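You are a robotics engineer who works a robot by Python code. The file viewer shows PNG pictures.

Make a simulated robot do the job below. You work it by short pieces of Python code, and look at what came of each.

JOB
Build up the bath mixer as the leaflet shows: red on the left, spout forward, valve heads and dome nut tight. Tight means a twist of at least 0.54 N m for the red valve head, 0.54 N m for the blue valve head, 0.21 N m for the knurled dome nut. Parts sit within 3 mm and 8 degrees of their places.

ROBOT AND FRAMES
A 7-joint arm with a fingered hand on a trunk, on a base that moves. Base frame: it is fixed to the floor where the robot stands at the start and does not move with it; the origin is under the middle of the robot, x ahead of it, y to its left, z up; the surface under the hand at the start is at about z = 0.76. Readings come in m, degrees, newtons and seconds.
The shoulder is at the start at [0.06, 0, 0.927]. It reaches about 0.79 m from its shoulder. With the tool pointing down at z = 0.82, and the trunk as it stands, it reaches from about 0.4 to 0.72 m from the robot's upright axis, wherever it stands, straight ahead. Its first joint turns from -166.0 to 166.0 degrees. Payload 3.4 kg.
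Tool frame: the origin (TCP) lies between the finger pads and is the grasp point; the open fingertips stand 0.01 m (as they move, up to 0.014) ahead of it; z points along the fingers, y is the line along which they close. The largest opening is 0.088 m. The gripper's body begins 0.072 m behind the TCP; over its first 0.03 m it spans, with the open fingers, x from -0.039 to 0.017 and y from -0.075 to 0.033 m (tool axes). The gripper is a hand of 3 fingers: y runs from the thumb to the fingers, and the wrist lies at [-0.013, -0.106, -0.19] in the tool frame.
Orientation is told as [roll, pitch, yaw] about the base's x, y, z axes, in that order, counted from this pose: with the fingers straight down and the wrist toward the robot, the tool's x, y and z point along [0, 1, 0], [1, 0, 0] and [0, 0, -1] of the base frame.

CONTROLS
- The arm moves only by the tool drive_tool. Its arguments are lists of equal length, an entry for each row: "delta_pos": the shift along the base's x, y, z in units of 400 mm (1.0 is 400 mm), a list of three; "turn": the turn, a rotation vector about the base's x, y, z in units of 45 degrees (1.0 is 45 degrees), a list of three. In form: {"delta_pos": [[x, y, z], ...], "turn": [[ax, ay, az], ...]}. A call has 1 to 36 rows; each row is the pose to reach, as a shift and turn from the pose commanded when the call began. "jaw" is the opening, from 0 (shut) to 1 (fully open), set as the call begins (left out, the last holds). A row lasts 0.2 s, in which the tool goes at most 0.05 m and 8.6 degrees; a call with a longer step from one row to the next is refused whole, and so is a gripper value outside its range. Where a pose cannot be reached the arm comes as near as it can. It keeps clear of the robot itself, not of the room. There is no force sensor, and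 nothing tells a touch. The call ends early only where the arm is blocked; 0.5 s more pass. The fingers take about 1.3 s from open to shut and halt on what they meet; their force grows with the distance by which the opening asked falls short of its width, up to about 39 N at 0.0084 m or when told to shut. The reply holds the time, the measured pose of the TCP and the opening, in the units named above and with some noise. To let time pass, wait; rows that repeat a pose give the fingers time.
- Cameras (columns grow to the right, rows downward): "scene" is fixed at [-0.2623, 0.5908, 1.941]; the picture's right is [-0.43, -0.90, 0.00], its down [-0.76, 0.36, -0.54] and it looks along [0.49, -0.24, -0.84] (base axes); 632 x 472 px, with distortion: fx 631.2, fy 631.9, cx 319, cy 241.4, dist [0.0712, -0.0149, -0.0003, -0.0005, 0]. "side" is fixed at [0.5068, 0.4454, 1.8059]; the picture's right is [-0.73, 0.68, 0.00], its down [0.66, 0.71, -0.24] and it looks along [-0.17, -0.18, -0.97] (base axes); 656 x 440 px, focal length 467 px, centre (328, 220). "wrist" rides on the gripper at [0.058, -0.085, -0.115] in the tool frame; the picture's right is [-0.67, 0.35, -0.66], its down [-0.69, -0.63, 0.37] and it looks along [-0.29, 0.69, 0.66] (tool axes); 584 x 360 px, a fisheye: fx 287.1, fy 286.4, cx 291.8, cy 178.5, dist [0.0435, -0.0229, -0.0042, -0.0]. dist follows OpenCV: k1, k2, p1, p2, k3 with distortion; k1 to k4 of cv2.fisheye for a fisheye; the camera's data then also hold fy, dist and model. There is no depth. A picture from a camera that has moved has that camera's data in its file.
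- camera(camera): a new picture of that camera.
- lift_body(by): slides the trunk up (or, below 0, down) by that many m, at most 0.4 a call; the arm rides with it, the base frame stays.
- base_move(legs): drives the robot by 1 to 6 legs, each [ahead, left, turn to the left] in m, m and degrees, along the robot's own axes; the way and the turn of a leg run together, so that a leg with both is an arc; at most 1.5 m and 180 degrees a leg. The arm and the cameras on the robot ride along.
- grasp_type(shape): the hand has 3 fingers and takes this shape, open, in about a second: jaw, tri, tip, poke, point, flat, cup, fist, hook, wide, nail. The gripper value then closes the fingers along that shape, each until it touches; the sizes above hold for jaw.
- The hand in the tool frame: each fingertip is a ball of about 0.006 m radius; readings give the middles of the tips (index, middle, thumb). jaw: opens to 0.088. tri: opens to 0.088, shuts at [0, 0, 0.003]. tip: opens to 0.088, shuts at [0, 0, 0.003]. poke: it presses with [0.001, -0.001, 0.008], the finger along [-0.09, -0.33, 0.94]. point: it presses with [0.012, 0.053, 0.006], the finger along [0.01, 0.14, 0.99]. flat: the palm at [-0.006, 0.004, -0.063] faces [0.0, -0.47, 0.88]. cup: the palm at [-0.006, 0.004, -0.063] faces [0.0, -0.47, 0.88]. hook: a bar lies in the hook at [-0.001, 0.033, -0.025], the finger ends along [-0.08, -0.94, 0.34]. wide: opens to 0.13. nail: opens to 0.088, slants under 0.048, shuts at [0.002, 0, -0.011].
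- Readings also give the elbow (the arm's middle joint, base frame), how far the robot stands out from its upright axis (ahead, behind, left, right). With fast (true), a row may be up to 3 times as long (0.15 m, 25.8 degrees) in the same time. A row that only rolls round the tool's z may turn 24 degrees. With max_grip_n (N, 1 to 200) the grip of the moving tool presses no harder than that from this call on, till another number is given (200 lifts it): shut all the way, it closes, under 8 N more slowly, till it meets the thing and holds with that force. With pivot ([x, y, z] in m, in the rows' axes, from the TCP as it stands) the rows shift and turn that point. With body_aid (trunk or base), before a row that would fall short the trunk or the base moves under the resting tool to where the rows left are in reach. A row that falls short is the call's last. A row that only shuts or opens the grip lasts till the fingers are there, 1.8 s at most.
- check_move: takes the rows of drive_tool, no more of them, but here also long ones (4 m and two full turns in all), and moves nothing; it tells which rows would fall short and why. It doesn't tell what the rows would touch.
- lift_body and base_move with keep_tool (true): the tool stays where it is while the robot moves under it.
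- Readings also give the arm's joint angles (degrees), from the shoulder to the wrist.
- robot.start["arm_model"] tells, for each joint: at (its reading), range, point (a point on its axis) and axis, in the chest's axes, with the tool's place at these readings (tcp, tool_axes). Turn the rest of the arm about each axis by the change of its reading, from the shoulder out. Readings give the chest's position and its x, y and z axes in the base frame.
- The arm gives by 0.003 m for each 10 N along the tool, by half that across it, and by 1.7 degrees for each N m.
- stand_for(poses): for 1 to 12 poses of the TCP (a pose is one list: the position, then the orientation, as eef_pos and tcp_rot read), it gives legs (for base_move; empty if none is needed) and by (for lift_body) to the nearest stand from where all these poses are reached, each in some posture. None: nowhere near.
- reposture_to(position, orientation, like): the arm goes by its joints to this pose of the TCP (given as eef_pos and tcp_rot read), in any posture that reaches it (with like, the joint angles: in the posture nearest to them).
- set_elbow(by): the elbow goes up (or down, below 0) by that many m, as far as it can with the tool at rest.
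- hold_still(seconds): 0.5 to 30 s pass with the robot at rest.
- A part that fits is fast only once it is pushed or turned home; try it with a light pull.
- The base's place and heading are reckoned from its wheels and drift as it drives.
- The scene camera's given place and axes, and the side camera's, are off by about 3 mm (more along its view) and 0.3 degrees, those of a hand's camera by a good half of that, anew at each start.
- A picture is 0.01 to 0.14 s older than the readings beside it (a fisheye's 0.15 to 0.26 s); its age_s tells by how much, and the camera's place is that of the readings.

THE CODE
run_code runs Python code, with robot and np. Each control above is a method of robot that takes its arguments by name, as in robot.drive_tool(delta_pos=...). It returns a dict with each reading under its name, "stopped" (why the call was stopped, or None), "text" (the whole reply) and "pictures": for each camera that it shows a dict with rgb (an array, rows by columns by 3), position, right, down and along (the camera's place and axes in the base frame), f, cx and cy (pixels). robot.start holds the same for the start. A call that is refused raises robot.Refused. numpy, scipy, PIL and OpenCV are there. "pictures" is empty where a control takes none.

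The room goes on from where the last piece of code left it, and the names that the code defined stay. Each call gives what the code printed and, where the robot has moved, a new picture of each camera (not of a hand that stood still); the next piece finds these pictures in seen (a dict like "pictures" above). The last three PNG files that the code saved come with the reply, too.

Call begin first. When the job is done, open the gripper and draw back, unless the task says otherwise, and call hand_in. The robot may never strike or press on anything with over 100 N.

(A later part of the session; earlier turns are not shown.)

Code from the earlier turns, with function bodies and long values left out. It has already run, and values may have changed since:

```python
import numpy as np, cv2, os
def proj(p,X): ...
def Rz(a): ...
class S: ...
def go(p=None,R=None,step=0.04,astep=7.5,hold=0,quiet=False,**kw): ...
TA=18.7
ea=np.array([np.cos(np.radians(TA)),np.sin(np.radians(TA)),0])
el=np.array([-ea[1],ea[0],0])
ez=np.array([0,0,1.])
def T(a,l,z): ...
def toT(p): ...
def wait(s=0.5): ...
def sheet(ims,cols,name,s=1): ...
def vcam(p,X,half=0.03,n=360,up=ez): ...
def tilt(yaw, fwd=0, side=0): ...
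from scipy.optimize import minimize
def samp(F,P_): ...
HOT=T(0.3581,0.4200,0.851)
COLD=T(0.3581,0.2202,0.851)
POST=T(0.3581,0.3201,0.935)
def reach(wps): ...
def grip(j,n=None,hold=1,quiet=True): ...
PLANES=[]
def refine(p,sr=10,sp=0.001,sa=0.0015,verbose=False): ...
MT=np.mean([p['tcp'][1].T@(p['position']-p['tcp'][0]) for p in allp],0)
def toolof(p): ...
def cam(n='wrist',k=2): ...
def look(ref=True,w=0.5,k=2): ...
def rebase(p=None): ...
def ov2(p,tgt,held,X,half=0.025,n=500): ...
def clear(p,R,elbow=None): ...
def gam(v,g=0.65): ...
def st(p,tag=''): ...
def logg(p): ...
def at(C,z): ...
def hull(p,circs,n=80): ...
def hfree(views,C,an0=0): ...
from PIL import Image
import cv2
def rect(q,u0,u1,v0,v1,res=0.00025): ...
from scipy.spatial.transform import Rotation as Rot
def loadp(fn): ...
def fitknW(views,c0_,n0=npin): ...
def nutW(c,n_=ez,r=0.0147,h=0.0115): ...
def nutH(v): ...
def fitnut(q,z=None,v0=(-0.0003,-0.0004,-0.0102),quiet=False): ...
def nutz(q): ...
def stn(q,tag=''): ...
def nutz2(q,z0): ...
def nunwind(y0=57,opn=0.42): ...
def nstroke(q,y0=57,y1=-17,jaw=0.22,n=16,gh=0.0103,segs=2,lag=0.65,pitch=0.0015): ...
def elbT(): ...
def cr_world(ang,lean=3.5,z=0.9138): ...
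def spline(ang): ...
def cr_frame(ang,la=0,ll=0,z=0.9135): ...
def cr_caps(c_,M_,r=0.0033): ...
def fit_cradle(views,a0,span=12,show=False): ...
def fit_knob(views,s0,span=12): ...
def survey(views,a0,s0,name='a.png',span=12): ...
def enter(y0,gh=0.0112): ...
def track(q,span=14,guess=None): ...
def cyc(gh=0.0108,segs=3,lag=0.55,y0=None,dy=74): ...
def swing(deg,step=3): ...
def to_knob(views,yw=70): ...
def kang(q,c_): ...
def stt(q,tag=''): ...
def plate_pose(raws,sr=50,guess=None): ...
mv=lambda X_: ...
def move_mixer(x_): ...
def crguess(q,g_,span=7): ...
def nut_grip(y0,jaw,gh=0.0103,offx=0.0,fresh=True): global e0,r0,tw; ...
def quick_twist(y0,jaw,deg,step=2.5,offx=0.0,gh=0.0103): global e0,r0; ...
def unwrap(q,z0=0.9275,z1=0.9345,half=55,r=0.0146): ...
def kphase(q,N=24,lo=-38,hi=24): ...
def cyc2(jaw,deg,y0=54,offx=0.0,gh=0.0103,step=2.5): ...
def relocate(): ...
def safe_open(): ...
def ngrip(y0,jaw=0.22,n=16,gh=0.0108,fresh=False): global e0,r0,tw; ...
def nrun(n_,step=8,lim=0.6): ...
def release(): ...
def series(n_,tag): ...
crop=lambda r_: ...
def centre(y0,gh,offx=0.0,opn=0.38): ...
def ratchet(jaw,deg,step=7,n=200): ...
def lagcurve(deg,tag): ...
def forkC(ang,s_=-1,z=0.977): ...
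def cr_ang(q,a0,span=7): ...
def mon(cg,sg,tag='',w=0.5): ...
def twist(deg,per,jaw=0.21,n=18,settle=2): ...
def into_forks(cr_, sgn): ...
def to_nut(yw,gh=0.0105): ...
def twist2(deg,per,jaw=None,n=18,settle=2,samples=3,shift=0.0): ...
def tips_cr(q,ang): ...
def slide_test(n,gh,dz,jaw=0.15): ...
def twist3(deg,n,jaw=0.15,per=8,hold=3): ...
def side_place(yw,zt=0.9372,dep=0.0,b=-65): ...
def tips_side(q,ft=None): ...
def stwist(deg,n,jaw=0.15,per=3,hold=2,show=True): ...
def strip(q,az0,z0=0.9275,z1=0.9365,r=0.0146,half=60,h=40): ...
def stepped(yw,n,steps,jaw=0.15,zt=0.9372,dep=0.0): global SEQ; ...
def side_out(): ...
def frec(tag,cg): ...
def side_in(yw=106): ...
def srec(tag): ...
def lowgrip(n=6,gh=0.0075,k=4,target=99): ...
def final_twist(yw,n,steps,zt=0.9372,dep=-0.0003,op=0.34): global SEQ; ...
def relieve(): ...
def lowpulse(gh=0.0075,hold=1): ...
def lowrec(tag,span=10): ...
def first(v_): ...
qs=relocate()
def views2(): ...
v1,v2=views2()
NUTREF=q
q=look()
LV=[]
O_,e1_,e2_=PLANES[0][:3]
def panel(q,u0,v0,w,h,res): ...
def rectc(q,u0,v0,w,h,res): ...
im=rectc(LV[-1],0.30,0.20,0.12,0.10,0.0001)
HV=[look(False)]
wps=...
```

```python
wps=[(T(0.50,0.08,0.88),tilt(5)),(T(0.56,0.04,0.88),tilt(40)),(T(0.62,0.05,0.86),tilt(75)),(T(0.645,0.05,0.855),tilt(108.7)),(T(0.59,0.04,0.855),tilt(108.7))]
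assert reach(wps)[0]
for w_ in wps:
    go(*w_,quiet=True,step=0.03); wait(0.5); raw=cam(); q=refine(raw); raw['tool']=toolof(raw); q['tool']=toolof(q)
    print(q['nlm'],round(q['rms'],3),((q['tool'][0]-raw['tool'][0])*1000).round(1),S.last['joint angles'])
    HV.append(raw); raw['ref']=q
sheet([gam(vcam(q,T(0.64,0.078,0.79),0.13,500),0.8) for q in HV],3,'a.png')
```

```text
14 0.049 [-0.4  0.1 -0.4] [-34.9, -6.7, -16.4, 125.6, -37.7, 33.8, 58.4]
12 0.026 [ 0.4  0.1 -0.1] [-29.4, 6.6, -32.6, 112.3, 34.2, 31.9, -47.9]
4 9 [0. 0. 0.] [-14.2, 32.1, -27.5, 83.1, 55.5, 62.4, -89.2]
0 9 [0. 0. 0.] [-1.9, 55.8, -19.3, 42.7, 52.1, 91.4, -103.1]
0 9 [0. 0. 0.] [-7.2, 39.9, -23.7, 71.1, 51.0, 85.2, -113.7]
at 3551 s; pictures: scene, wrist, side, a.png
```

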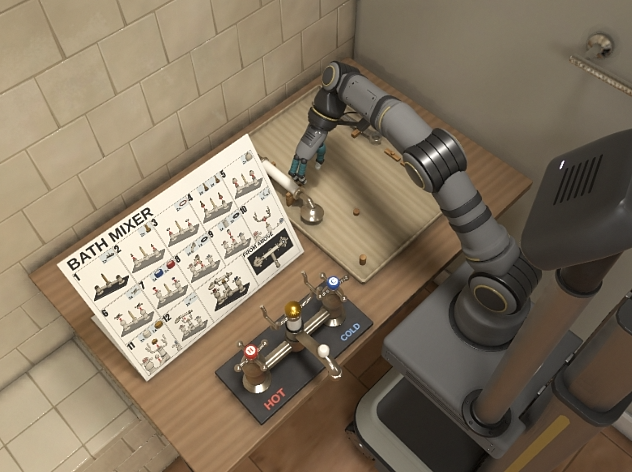

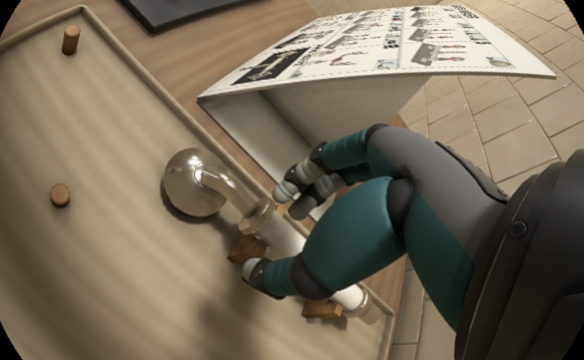

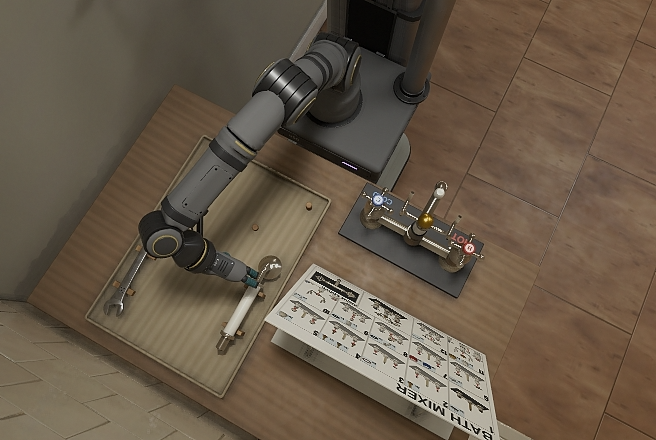

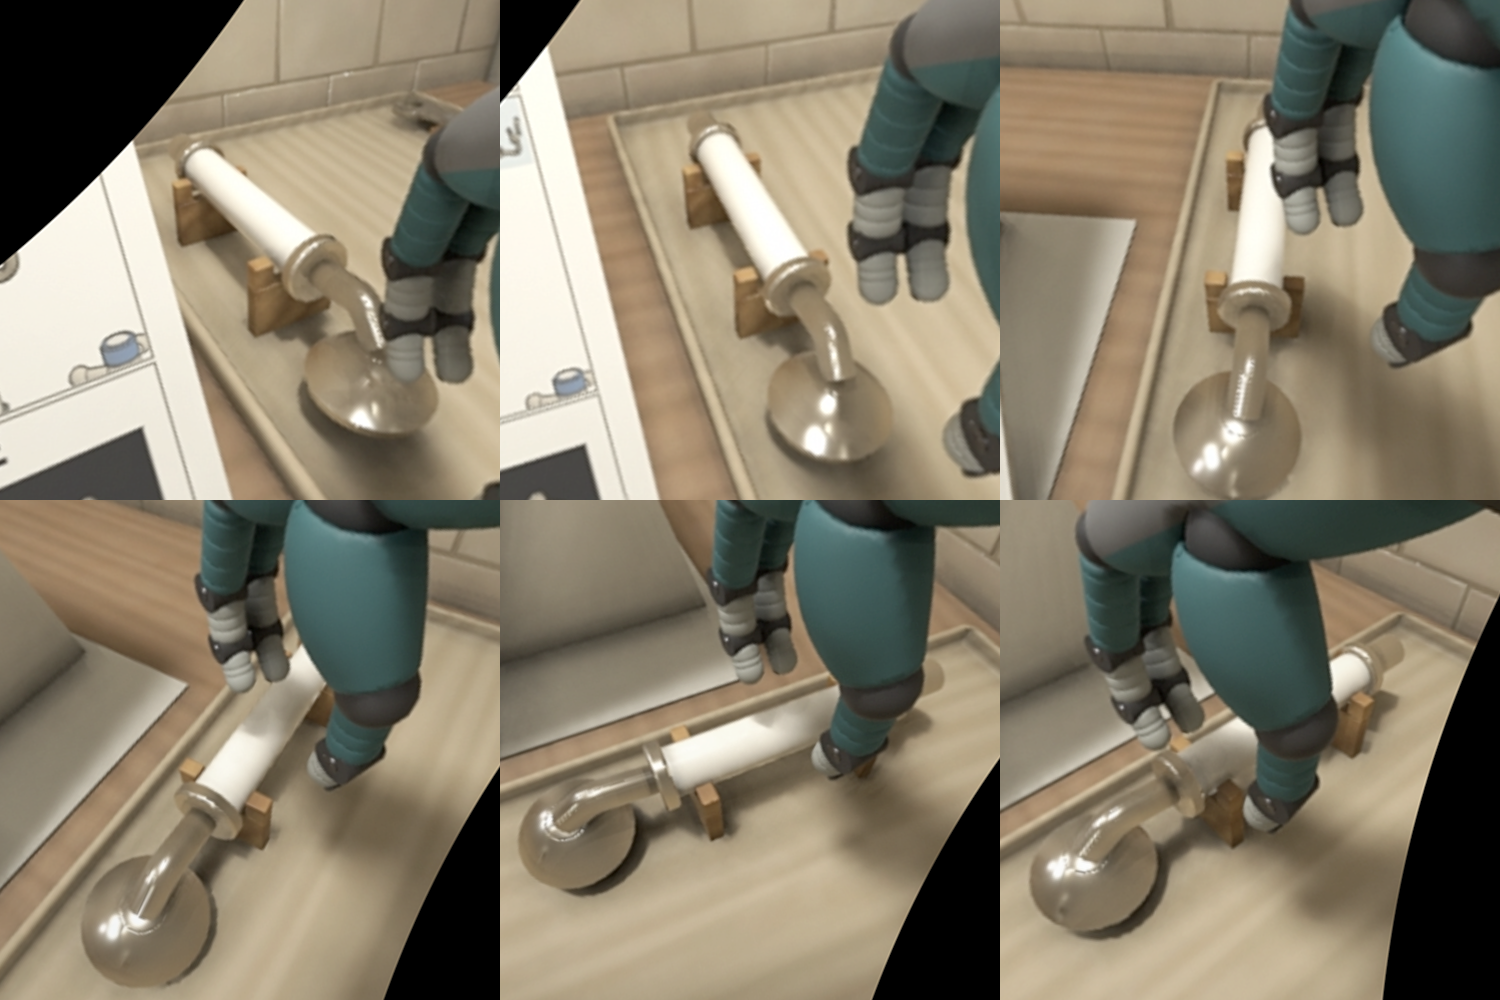

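```python
def hs_frame(c,yaw=180,pitch=0,roll=0):
    # x toward the head; yaw in table angle; pitch>0: head end up; roll about x
    M=Rz(TA+yaw)@Rot.from_euler('y',-pitch,degrees=True).as_matrix()@Rot.from_euler('x',roll,degrees=True).as_matrix()
    return np.array(c,float),M
HP=dict(rg=0.012,c0=0.057,c1=0.064,rc=0.016,hx=0.110,hz=-0.027,hr=0.026,rt=0.010,tx=0.091)
def hs_shapes(c,M,P=None):
    P=P or HP; X=M[:,0]; Z=M[:,2]
    return [[(c+X*P['c0'],P['rg'],X),(c-X*P['c0'],P['rg'],X)],
            [(c+X*P['c0'],P['rc'],X),(c+X*P['c1'],P['rc'],X)],
            [(c-X*P['c0'],P['rc'],X),(c-X*P['c1'],P['rc'],X)],
            [(c+X*P['hx']+Z*P['hz'],P['hr'],Z)],
            [(c-X*P['c1'],P['rt'],X),(c-X*P['tx'],P['rt'],X)]]
hc0=T(0.659,0.078,0.797)
sheet([ov2(q,hs_shapes(*hs_frame(hc0)),[],T(0.63,0.078,0.79),0.12,500) for q in HV],3,'a.png')
```

```text
at 3551 s; pictures: a.png
```

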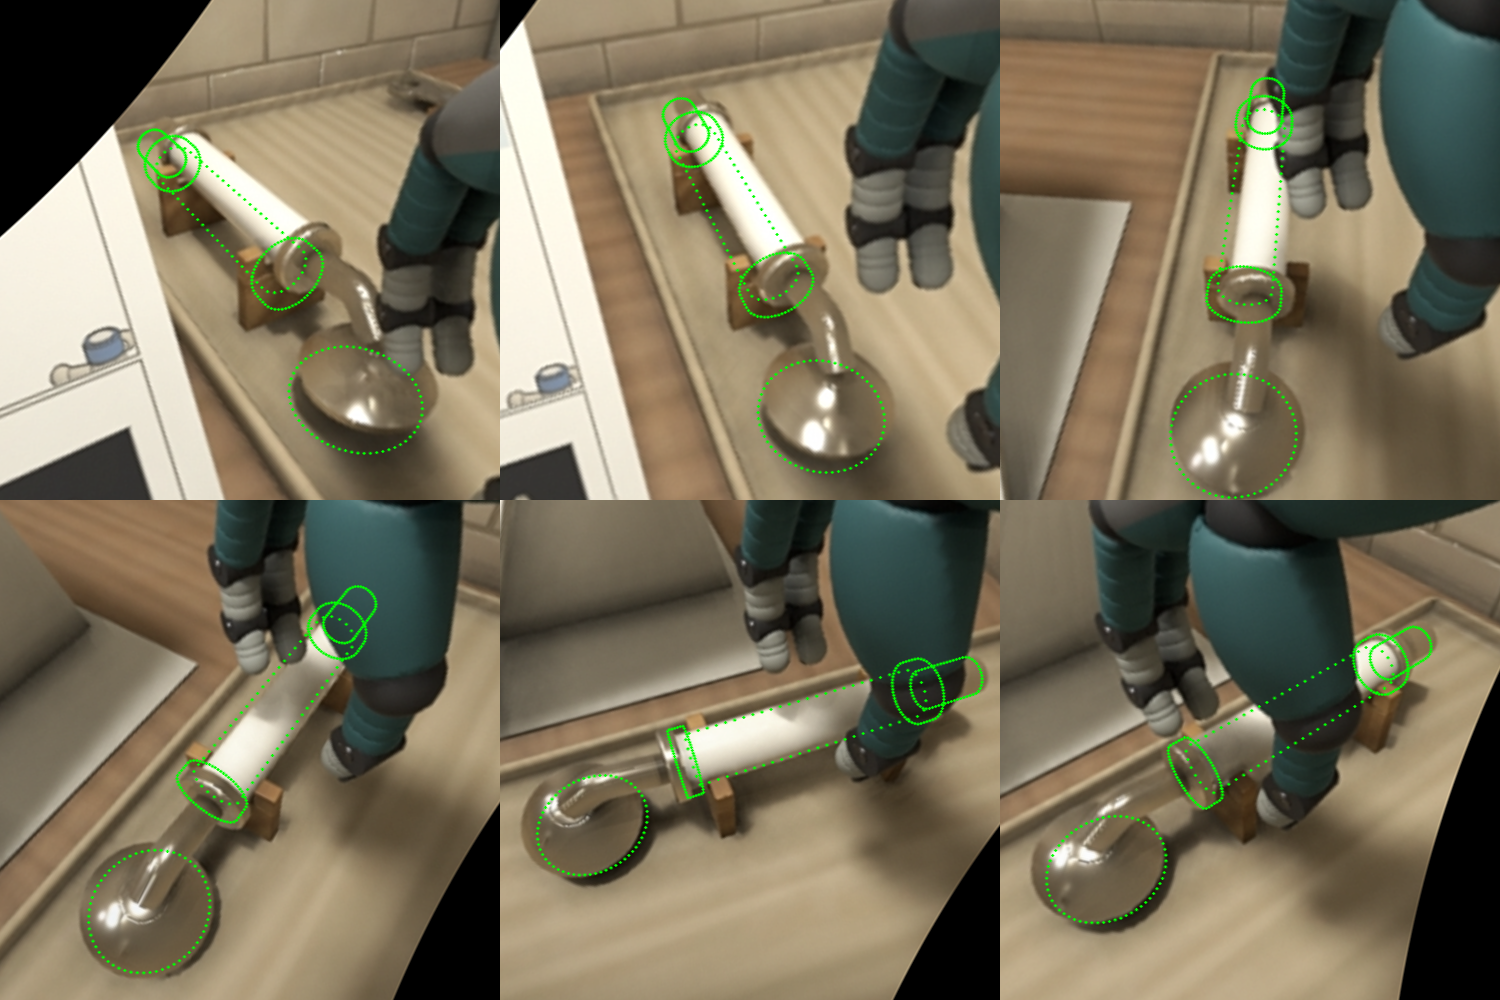

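```python
def handmask(v):
    # teal or near-black hand parts in a virtual view
    im=v['rgb'].astype(np.float32); m=((im[...,1]+im[...,2])/2>im[...,0]*1.12+4)
    m=cv2.morphologyEx(m.astype(np.uint8),cv2.MORPH_OPEN,np.ones((5,5),np.uint8))
    return 1-cv2.dilate(m,np.ones((15,15),np.uint8)).astype(np.float32)
def hs_fit(views,build,v0,scale,ds=(4,2.5,1.5,1.2),X=None,half=0.125,n=520,wts=(2,1,0.7,1.5,0.4),prior=None,masks=None):
    vs=[vcam(q,X,half,n) for q in views]; Fs=[logg(v) for v in vs]; Ms=[handmask(v)*(v['rgb'].sum(-1)>6) for v in vs]
    Ms=[cv2.erode(m.astype(np.float32),np.ones((5,5),np.uint8)) for m in Ms]
    v0=np.array(v0,float); scale=np.array(scale,float)
    def cost(u,d):
        sh=build(v0+u*scale); s=0
        for v,F,m in zip(vs,Fs,Ms):
            for w,cs in zip(wts,sh):
                if not w: continue
                P_,N=hull(v,cs,60)
                g=np.sqrt(sum((samp(F[...,c],P_-N*d)-samp(F[...,c],P_+N*d))**2 for c in range(3)))
                s+=w*(np.tanh(g/0.6)*samp(m,P_)).mean()
        return -s/len(vs)/sum(wts)+(0 if prior is None else 0.002*np.sum((u/np.array(prior))**2))
    u=np.zeros(len(v0))
    for d in ds:
        u=minimize(cost,u,args=(d,),method='Nelder-Mead',options=dict(initial_simplex=np.vstack([u,u+np.eye(len(u))*min(d*0.6,2)]),xatol=0.04,fatol=2e-5,maxfev=900,adaptive=True)).x
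    return v0+u*scale,-cost(u,ds[-1])
import time; t0=time.time()
def b1(v):
    P=dict(HP); P.update(hx=v[5],hz=v[6],hr=v[7]); c,M=hs_frame(T(*v[:3]),v[3],v[4],v[8]); return hs_shapes(c,M,P)
v,s=hs_fit(HV,b1,[0.658,0.075,0.803,180,0,0.110,-0.027,0.027,0],[1e-3,1e-3,1e-3,0.6,0.6,1e-3,1e-3,0.5e-3,1.5],X=T(0.63,0.078,0.79))
print(v.round(4),s,time.time()-t0)
sheet([ov2(q,b1(v),[],T(0.63,0.078,0.79),0.12,500) for q in HV],3,'a.png')
```

```text
[  0.6534   0.0722   0.8062 180.0686  -0.2303   0.1059  -0.0232   0.0268  -7.5105] 0.39112616 47.95563459396362
at 3551 s; pictures: a.png
```

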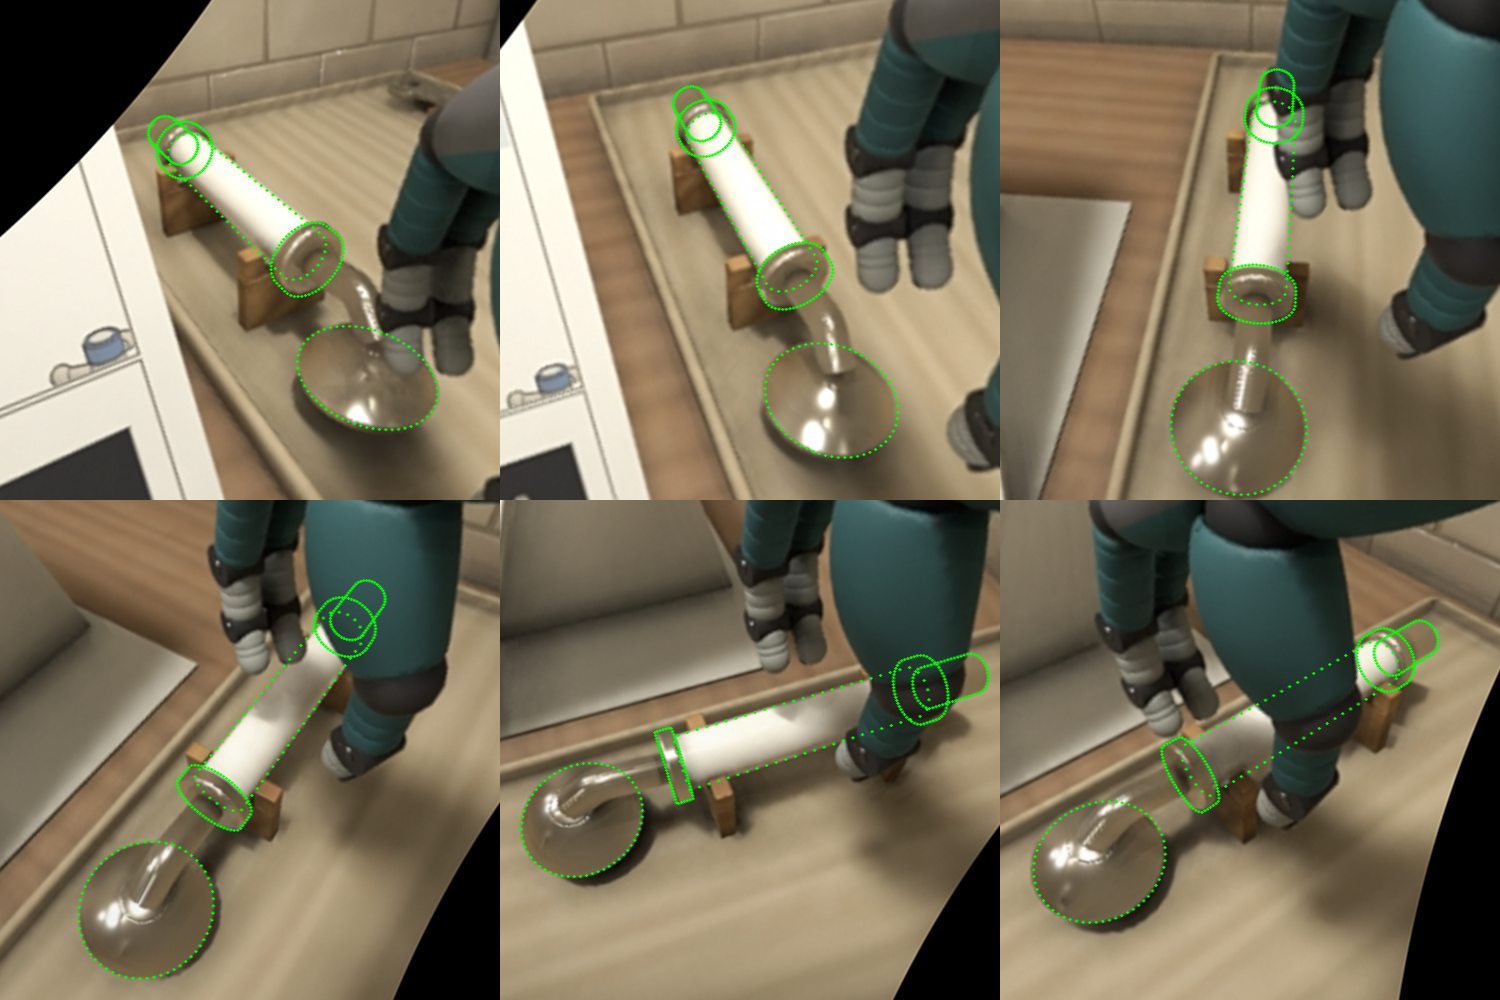

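```python
HSv=v.copy()
def ellip(c,n,r,h,k=7):
    return [(c+n*h*np.sin(t),r*np.cos(t),n) for t in np.linspace(-1.1,1.1,k)]
def b2(v):
    n=ez+np.radians(v[5])*ea+np.radians(v[6])*el; n/=np.linalg.norm(n)
    return [ellip(T(*v[:3]),n,v[3],v[4])]
c_,M_=hs_frame(T(*HSv[:3]),HSv[3],HSv[4],HSv[8]); hcen=c_+M_[:,0]*HSv[5]+M_[:,2]*HSv[6]; print(toT(hcen),toT(M_[:,2]))
t0=time.time()
vhd,s=hs_fit(HV,b2,list(toT(hcen))+[0.0268,0.008,0,-7],[1e-3,1e-3,1e-3,0.5e-3,1e-3,2,2],ds=(3,2),X=hcen,half=0.045,n=300,wts=(1,))
print(vhd.round(4),s,time.time()-t0)
sheet([gam(ov2(q,b2(vhd),[],hcen+0.015*ea+0.01*ez,0.055,500),0.8) for q in HV],3,'a.png')
```

```text
[0.5476 0.0751 0.7828] [-0.0038 -0.1307  0.9914]
[ 0.5477  0.0753  0.7821  0.0268  0.0117  2.0241 -9.6717] 0.5376968 10.029988527297974
at 3551 s; pictures: a.png
```

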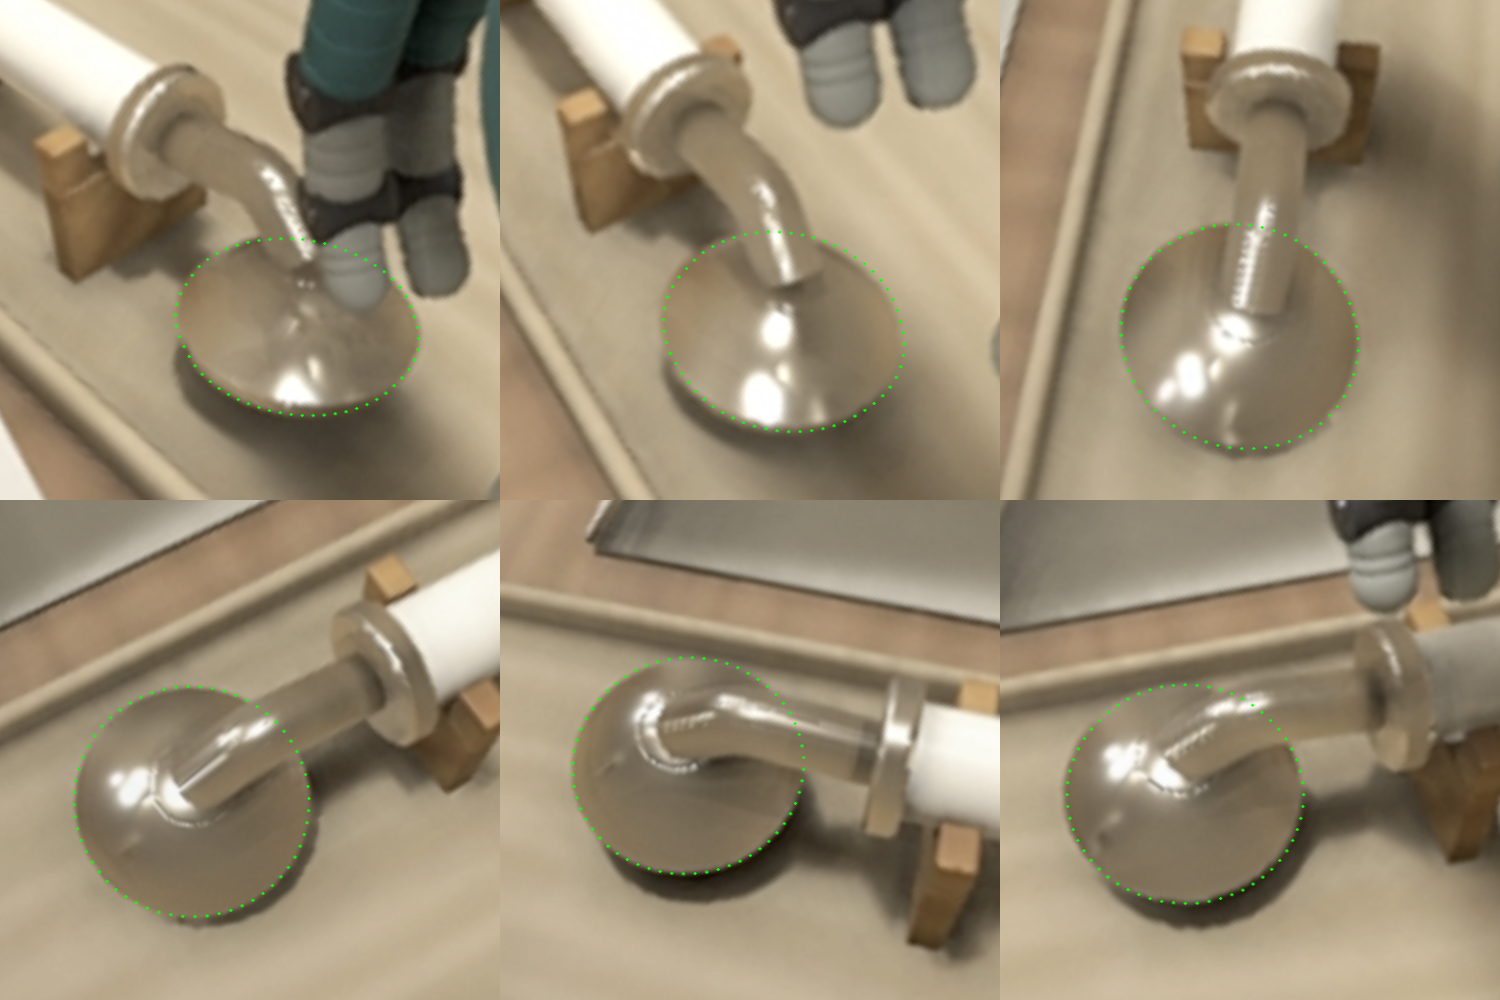

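```python
ims=[rectc(q,0.285,0.215,0.13,0.08,0.00011) for q in (LV[0],HV[1]['ref'])]
Image.fromarray(np.clip(np.vstack(ims),0,255).astype(np.uint8)).save('a.png')
```

```text
at 3551 s; pictures: a.png
```

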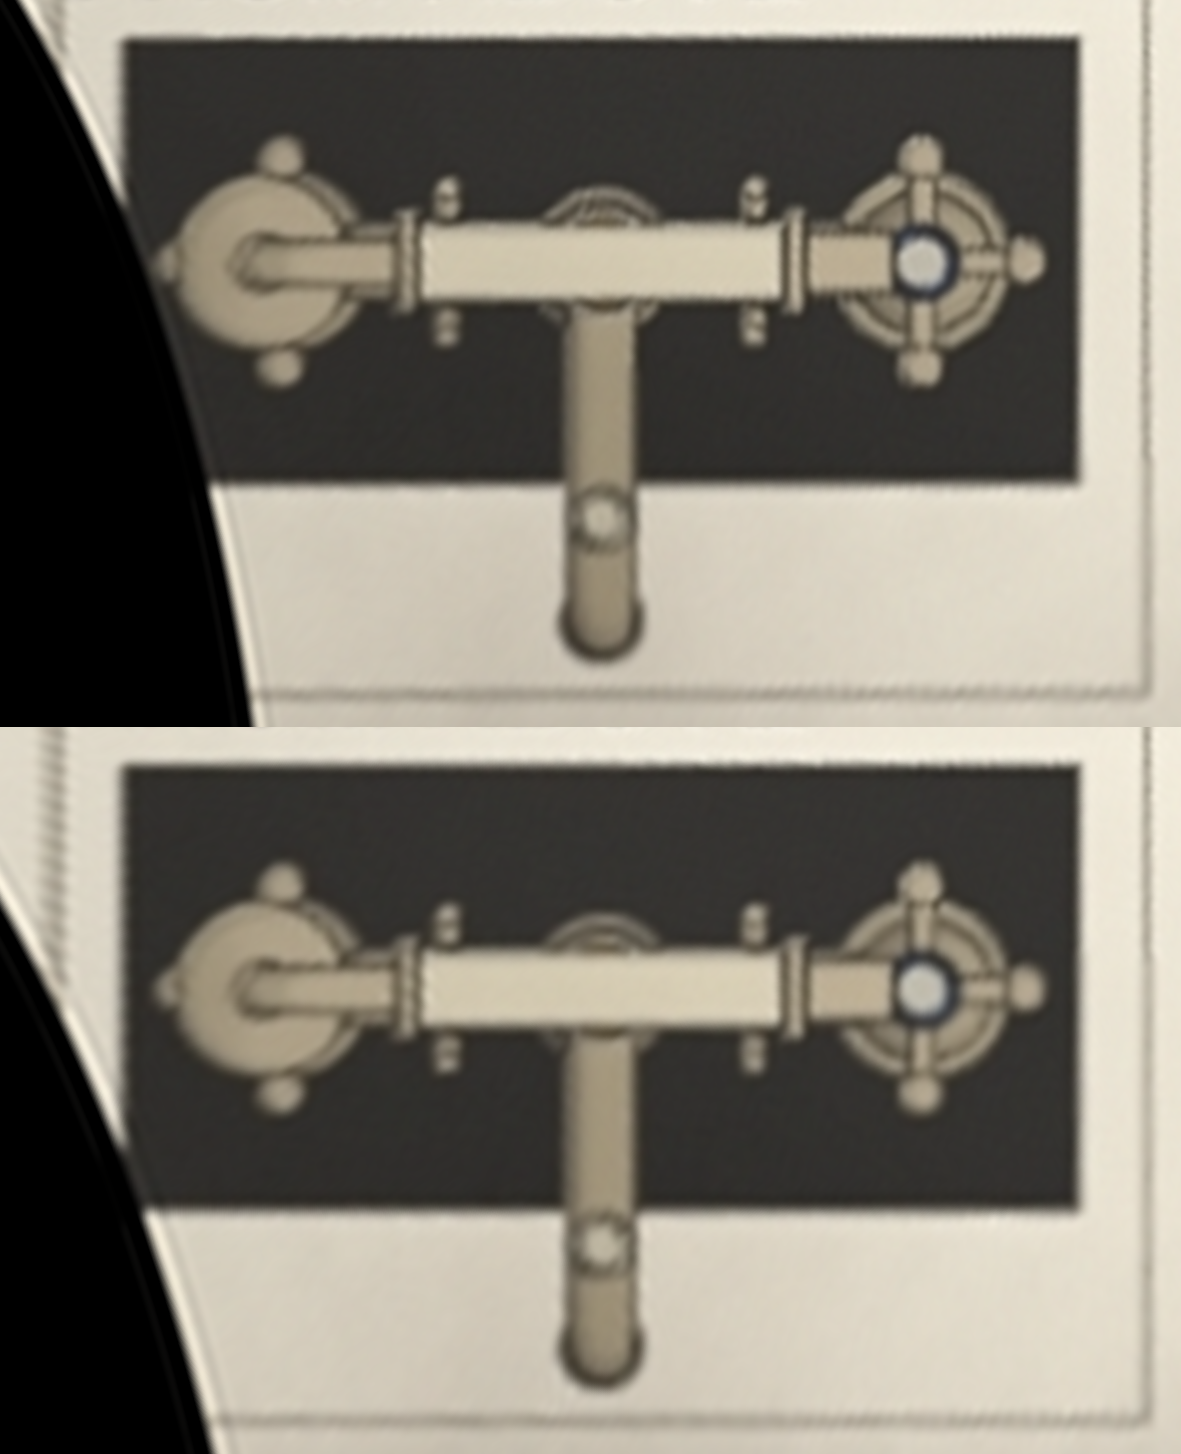

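```python
HP.update(hx=0.1057,hz=-0.0243,hr=0.0268,hh=0.0115,rt=0.009)
def hs_shapes(c,M,P=None):
    P=P or HP; X=M[:,0]; Z=M[:,2]
    return [[(c+X*P['c0'],P['rg'],X),(c-X*P['c0'],P['rg'],X)],
            [(c+X*P['c0'],P['rc'],X),(c+X*P['c1'],P['rc'],X)],
            [(c-X*P['c0'],P['rc'],X),(c-X*P['c1'],P['rc'],X)],
            ellip(c+X*P['hx']+Z*P['hz'],Z,P['hr'],P['hh'],5),
            [(c-X*P['c1'],P['rt'],X),(c-X*P['tx'],P['rt'],X)]]
def b3(v):
    P=dict(HP); P.update(hx=v[6],hz=v[7],rg=v[8],rc=v[9],c0=0.0605-v[10],c1=0.0605+v[10]); c,M=hs_frame(T(*v[:3]),v[3],v[4],v[5]); return hs_shapes(c,M,P)
t0=time.time()
v,s=hs_fit(HV,b3,list(HSv[:5])+[-8,0.1057,-0.0243,0.012,0.016,0.003],[1e-3,1e-3,1e-3,0.6,0.6,1.5,1e-3,1e-3,0.4e-3,0.4e-3,0.4e-3],ds=(1.5,1.1),X=T(0.63,0.078,0.79),n=640)
print(v.round(4),s,time.time()-t0); HSv2=v.copy()
sheet([gam(ov2(q,b3(v),[],T(0.62,0.075,0.79),0.105,750),0.8) for q in (HV[1],HV[3],HV[4],HV[5])],2,'a.png')
```

```text
[  0.6534   0.0722   0.8061 180.1478  -0.1739  -7.9599   0.1059  -0.0239   0.0121   0.0155   0.0032] 0.3476973 27.262966871261597
at 3551 s; pictures: a.png
```

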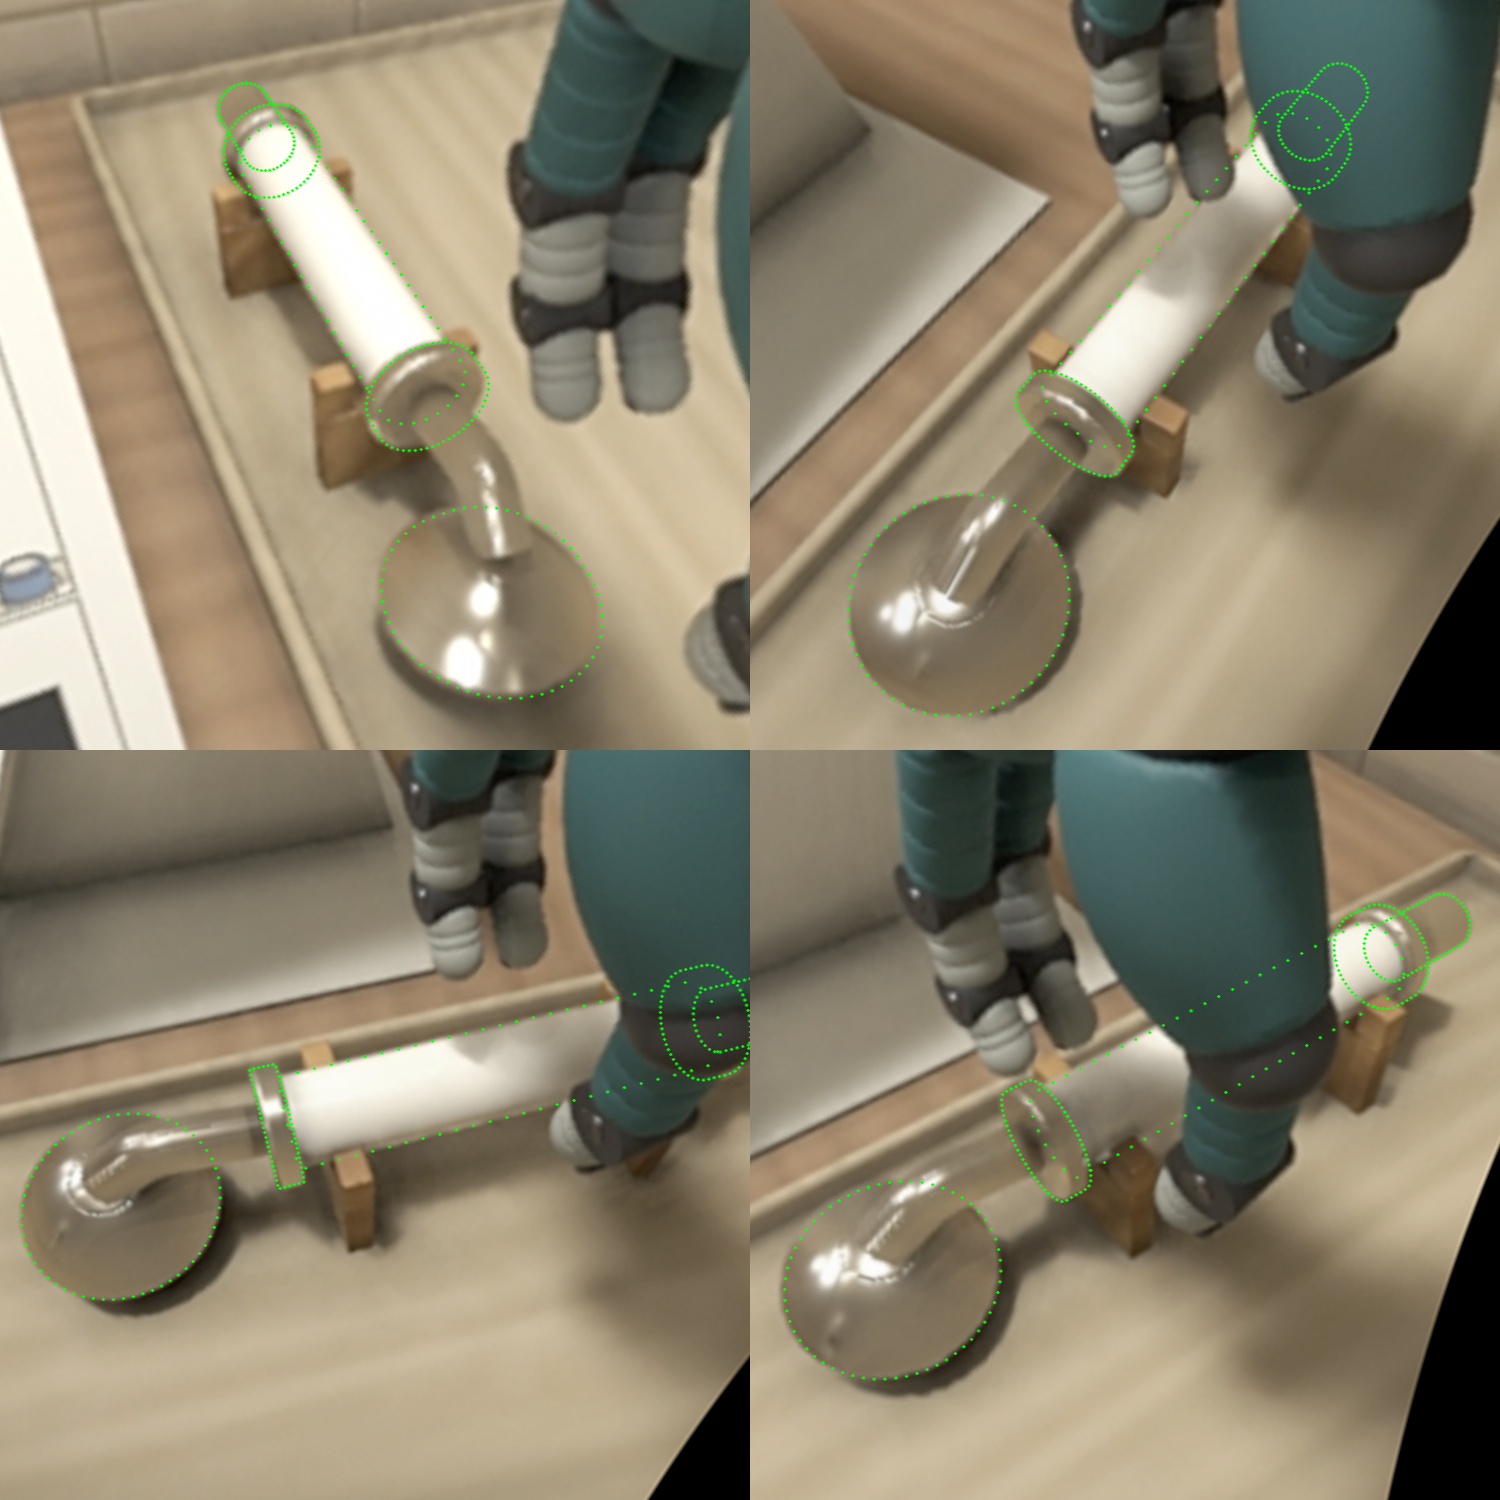

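```python
HP.update(hx=v[6],hz=v[7],rg=0.012,rc=0.0156,c0=0.0573,c1=0.0637)
vw=[v1,v2,NUTREF,qs[2]]
vh_,shh=hfree(vw,HOT,3.5); vc_,shc=hfree([v1,qs[2],NUTREF],COLD,-3.1); print('MA',S.MA)
sheet([gam(ov2(q,shh,[],at(HOT,0.89),0.05,400),0.8) for q in vw]+[gam(ov2(q,shc,[],at(COLD,0.89),0.05,400),0.8) for q in vw],4,'a.png')
```

```text
handle [  0.3   0.2 882.5] arms 2.0 score 0.33
handle [  0.2   1.  883.2] arms -5.4 score 0.28
MA -1.285441714468787
at 3551 s; pictures: a.png
```

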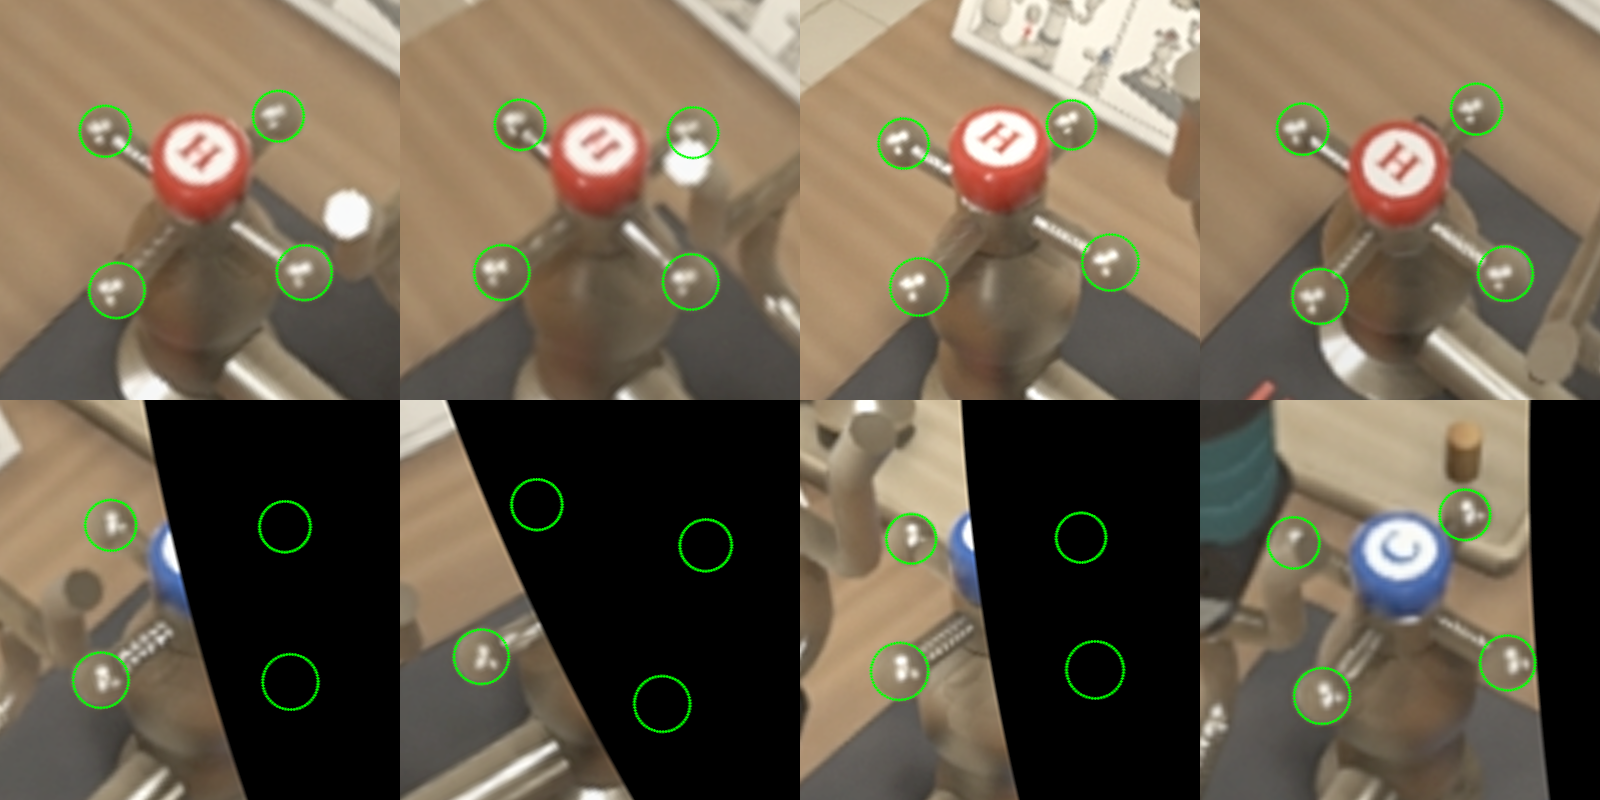

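```python
hc,hM=hs_frame(T(*HSv2[:3]),HSv2[3],HSv2[4],HSv2[5])
GX=0.022
Rg=tilt(108.7+0.15,8); print('tool x vs handset x',Rg[:,0]@hM[:,0],'tool z vs -Z',-Rg[:,2]@hM[:,2])
Pg=hc+hM[:,0]*GX
ypl=18.7+S.cr[0]
path=[(Pg-0.05*Rg[:,2],Rg),(Pg,Rg),(Pg+0.06*ez,Rg),(T(0.57,0.03,0.93),tilt(100,4)),(T(0.50,0.03,1.03),tilt(60)),(T(0.43,0.15,1.04),tilt(25)),(at(POST,1.04)+GX*el,tilt(ypl)),(at(POST,0.968)+GX*el,tilt(ypl))]
r=reach(path); print(r)
for c in path: print(toT(c[0]).round(3),{k:float(v) for k,v in clear(*c).items()})
```

```text
tool x vs handset x 0.9999953944047495 tool z vs -Z 0.99999522317741
(True, 'every row is in reach\nfingertips at the last pose, as now bent (base frame): [[0.234, 0.45, 0.966], [0.237, 0.436, 0.966], [0.189, 0.427, 0.967]]')
[0.631 0.065 0.856] {'cam': 0.157, 'wrist': 0.158, 'body': 0.09, 'fore': 0.167, 'tips': 0.017}
[0.631 0.072 0.806] {'cam': 0.148, 'wrist': 0.151, 'body': 0.083, 'fore': 0.157, 'tips': 0.01}
[0.631 0.072 0.866] {'cam': 0.152, 'wrist': 0.152, 'body': 0.083, 'fore': 0.161, 'tips': 0.01}
[0.57 0.03 0.93] {'cam': 0.215, 'wrist': 0.212, 'body': 0.133, 'fore': 0.222, 'tips': 0.055}
[0.5  0.03 1.03] {'cam': 0.277, 'wrist': 0.299, 'body': 0.207, 'fore': 0.309, 'tips': 0.115}
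[0.43 0.15 1.04] {'cam': 0.302, 'wrist': 0.325, 'body': 0.233, 'fore': 0.335, 'tips': 0.137}
[0.341 0.343 1.04 ] {'cam': 0.374, 'wrist': 0.403, 'body': 0.311, 'fore': 0.386, 'tips': 0.214}
[0.341 0.343 0.968] {'cam': 0.338, 'wrist': 0.367, 'body': 0.275, 'fore': 0.372, 'tips': 0.179}
at 3551 s; pictures: scene, wrist, side
```

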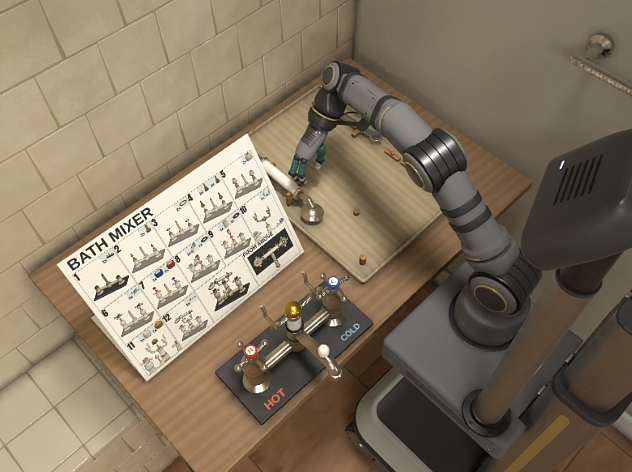

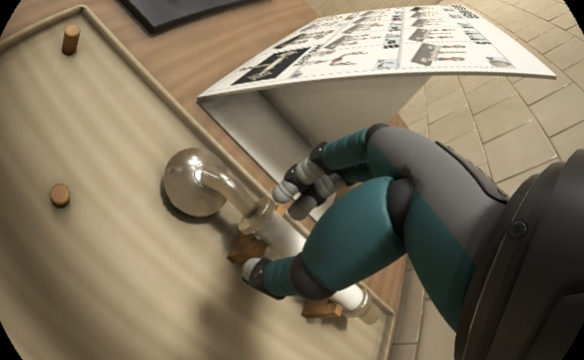

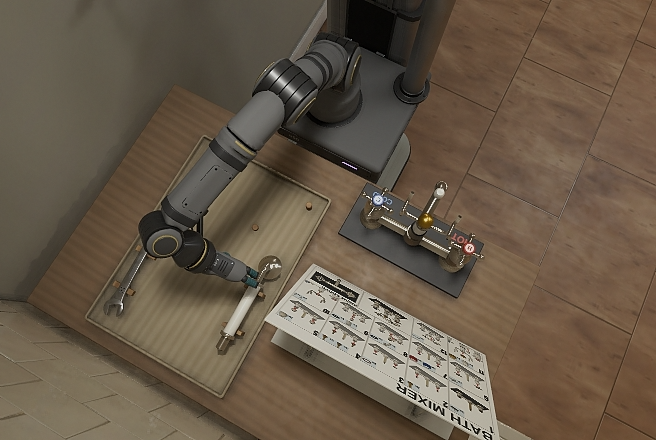

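```python
grip(0.48,n=200)
go(Pg-0.05*Rg[:,2],Rg,step=0.025,quiet=True); q=look(False); rebase(q); HA=[q]
go(Pg-0.022*Rg[:,2],Rg,step=0.012,quiet=True); q=look(False); rebase(q); HA.append(q)
def b4(v): return hs_shapes(*hs_frame(T(*v[:3]),v[3],v[4],v[5]))
v,s=hs_fit(HA,b4,HSv2[:6],[1e-3,1e-3,1e-3,0.6,0.6,1.5],ds=(1.8,1.2),X=T(0.61,0.075,0.80),half=0.10,n=560,prior=[3,3,1.5,1,1,1])
print(v.round(4),s,S.last['joint angles'])
sheet([gam(ov2(q,b4(v),[],T(0.61,0.075,0.80),0.095,700),0.8) for q in HA],2,'a.png')
```

```text
[  0.6539   0.0726   0.8061 181.1219  -0.2501  -7.706 ] 0.33281537375613107 [-2.6, 52.3, -18.0, 56.7, 58.0, 86.9, -111.3]
at 3554 s; pictures: scene, wrist, side, a.png
```

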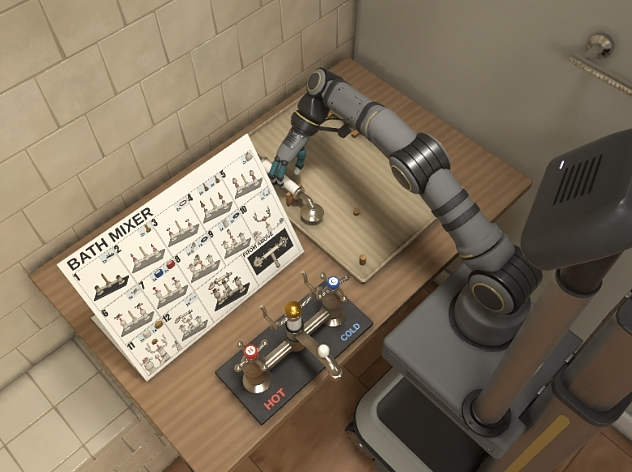

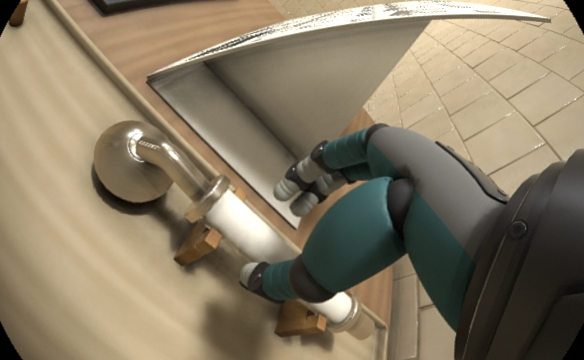

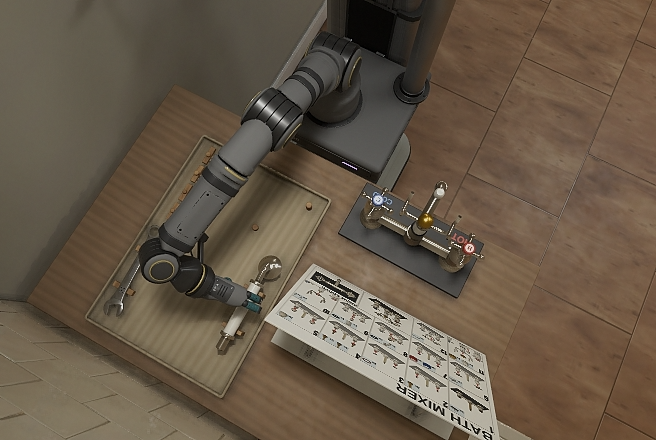

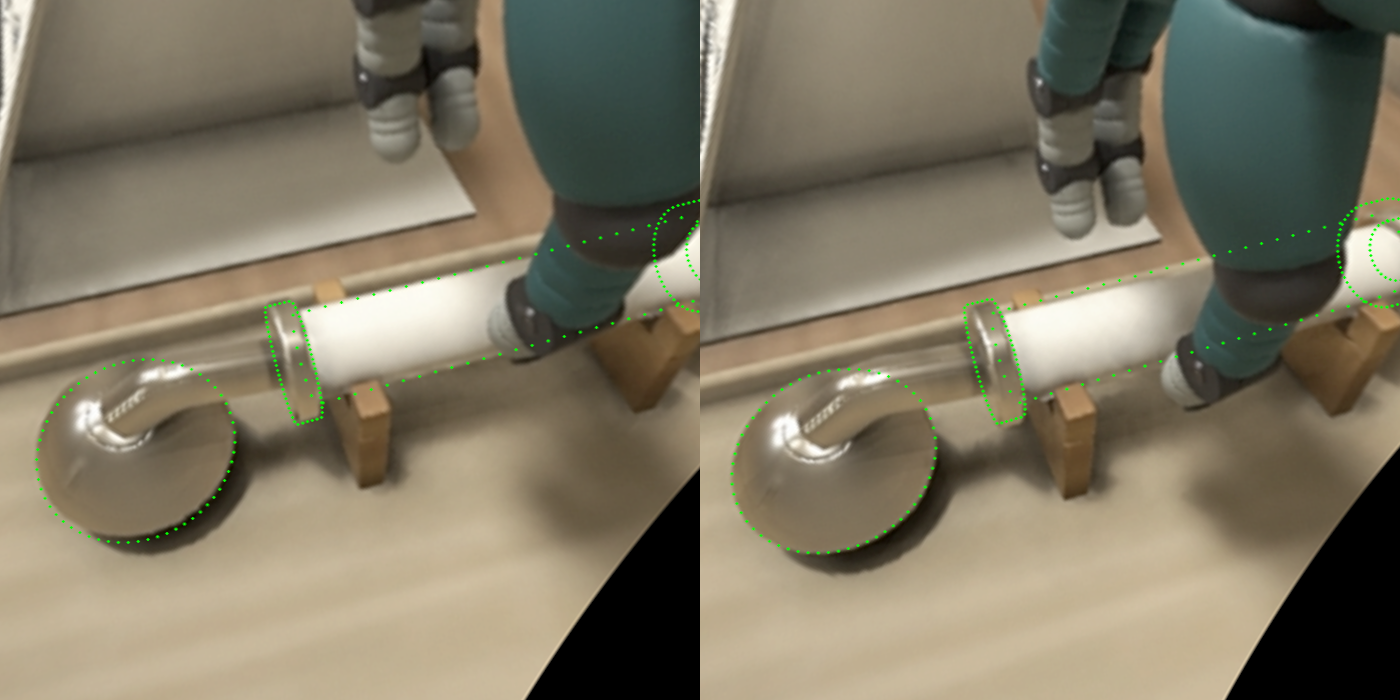

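```python
go(Pg-0.008*Rg[:,2],Rg,step=0.008,quiet=True); q=look(False,w=0.8); rebase(q); HA=[q]
go(Pg,Rg,step=0.005,quiet=True); q=look(False,w=1.0); HA.append(q); st(q)
v,s=hs_fit([q],b4,HSv2[:6],[1e-3,1e-3,1e-3,0.6,0.6,1.5],ds=(1.8,1.2),X=T(0.62,0.075,0.80),half=0.12,n=640,prior=[3,3,1,1,1,1])
print(v.round(4),s)
c_,M_=hs_frame(T(*v[:3]),v[3],v[4],v[5]); print('grip point in tool',(q['tool'][1].T@(c_+M_[:,0]*GX-q['tool'][0])*1000).round(1), np.array(S.last['fingertips'])*1000)
sheet([gam(ov2(q,b4(x_),[],T(0.62,0.075,0.80),0.12,750),0.8) for x_ in (HSv2,v)],2,'a.png')
```

```text
yaw 108.9 e [-1.79 -0.15  0.09] rot [0.25 0.02 0.  ] bottom z 795.8 open 0.0416 lm None
[  0.6537   0.0718   0.8069 179.9401  -0.0551  -6.5435] 0.4411366227508558
grip point in tool [-2.  -0.7 -0.8] [[  6.3  27.4   3.7]
 [ -7.1  28.    3.2]
 [ -0.1 -27.8   1.8]]
at 3558 s; pictures: scene, wrist, side, a.png
```

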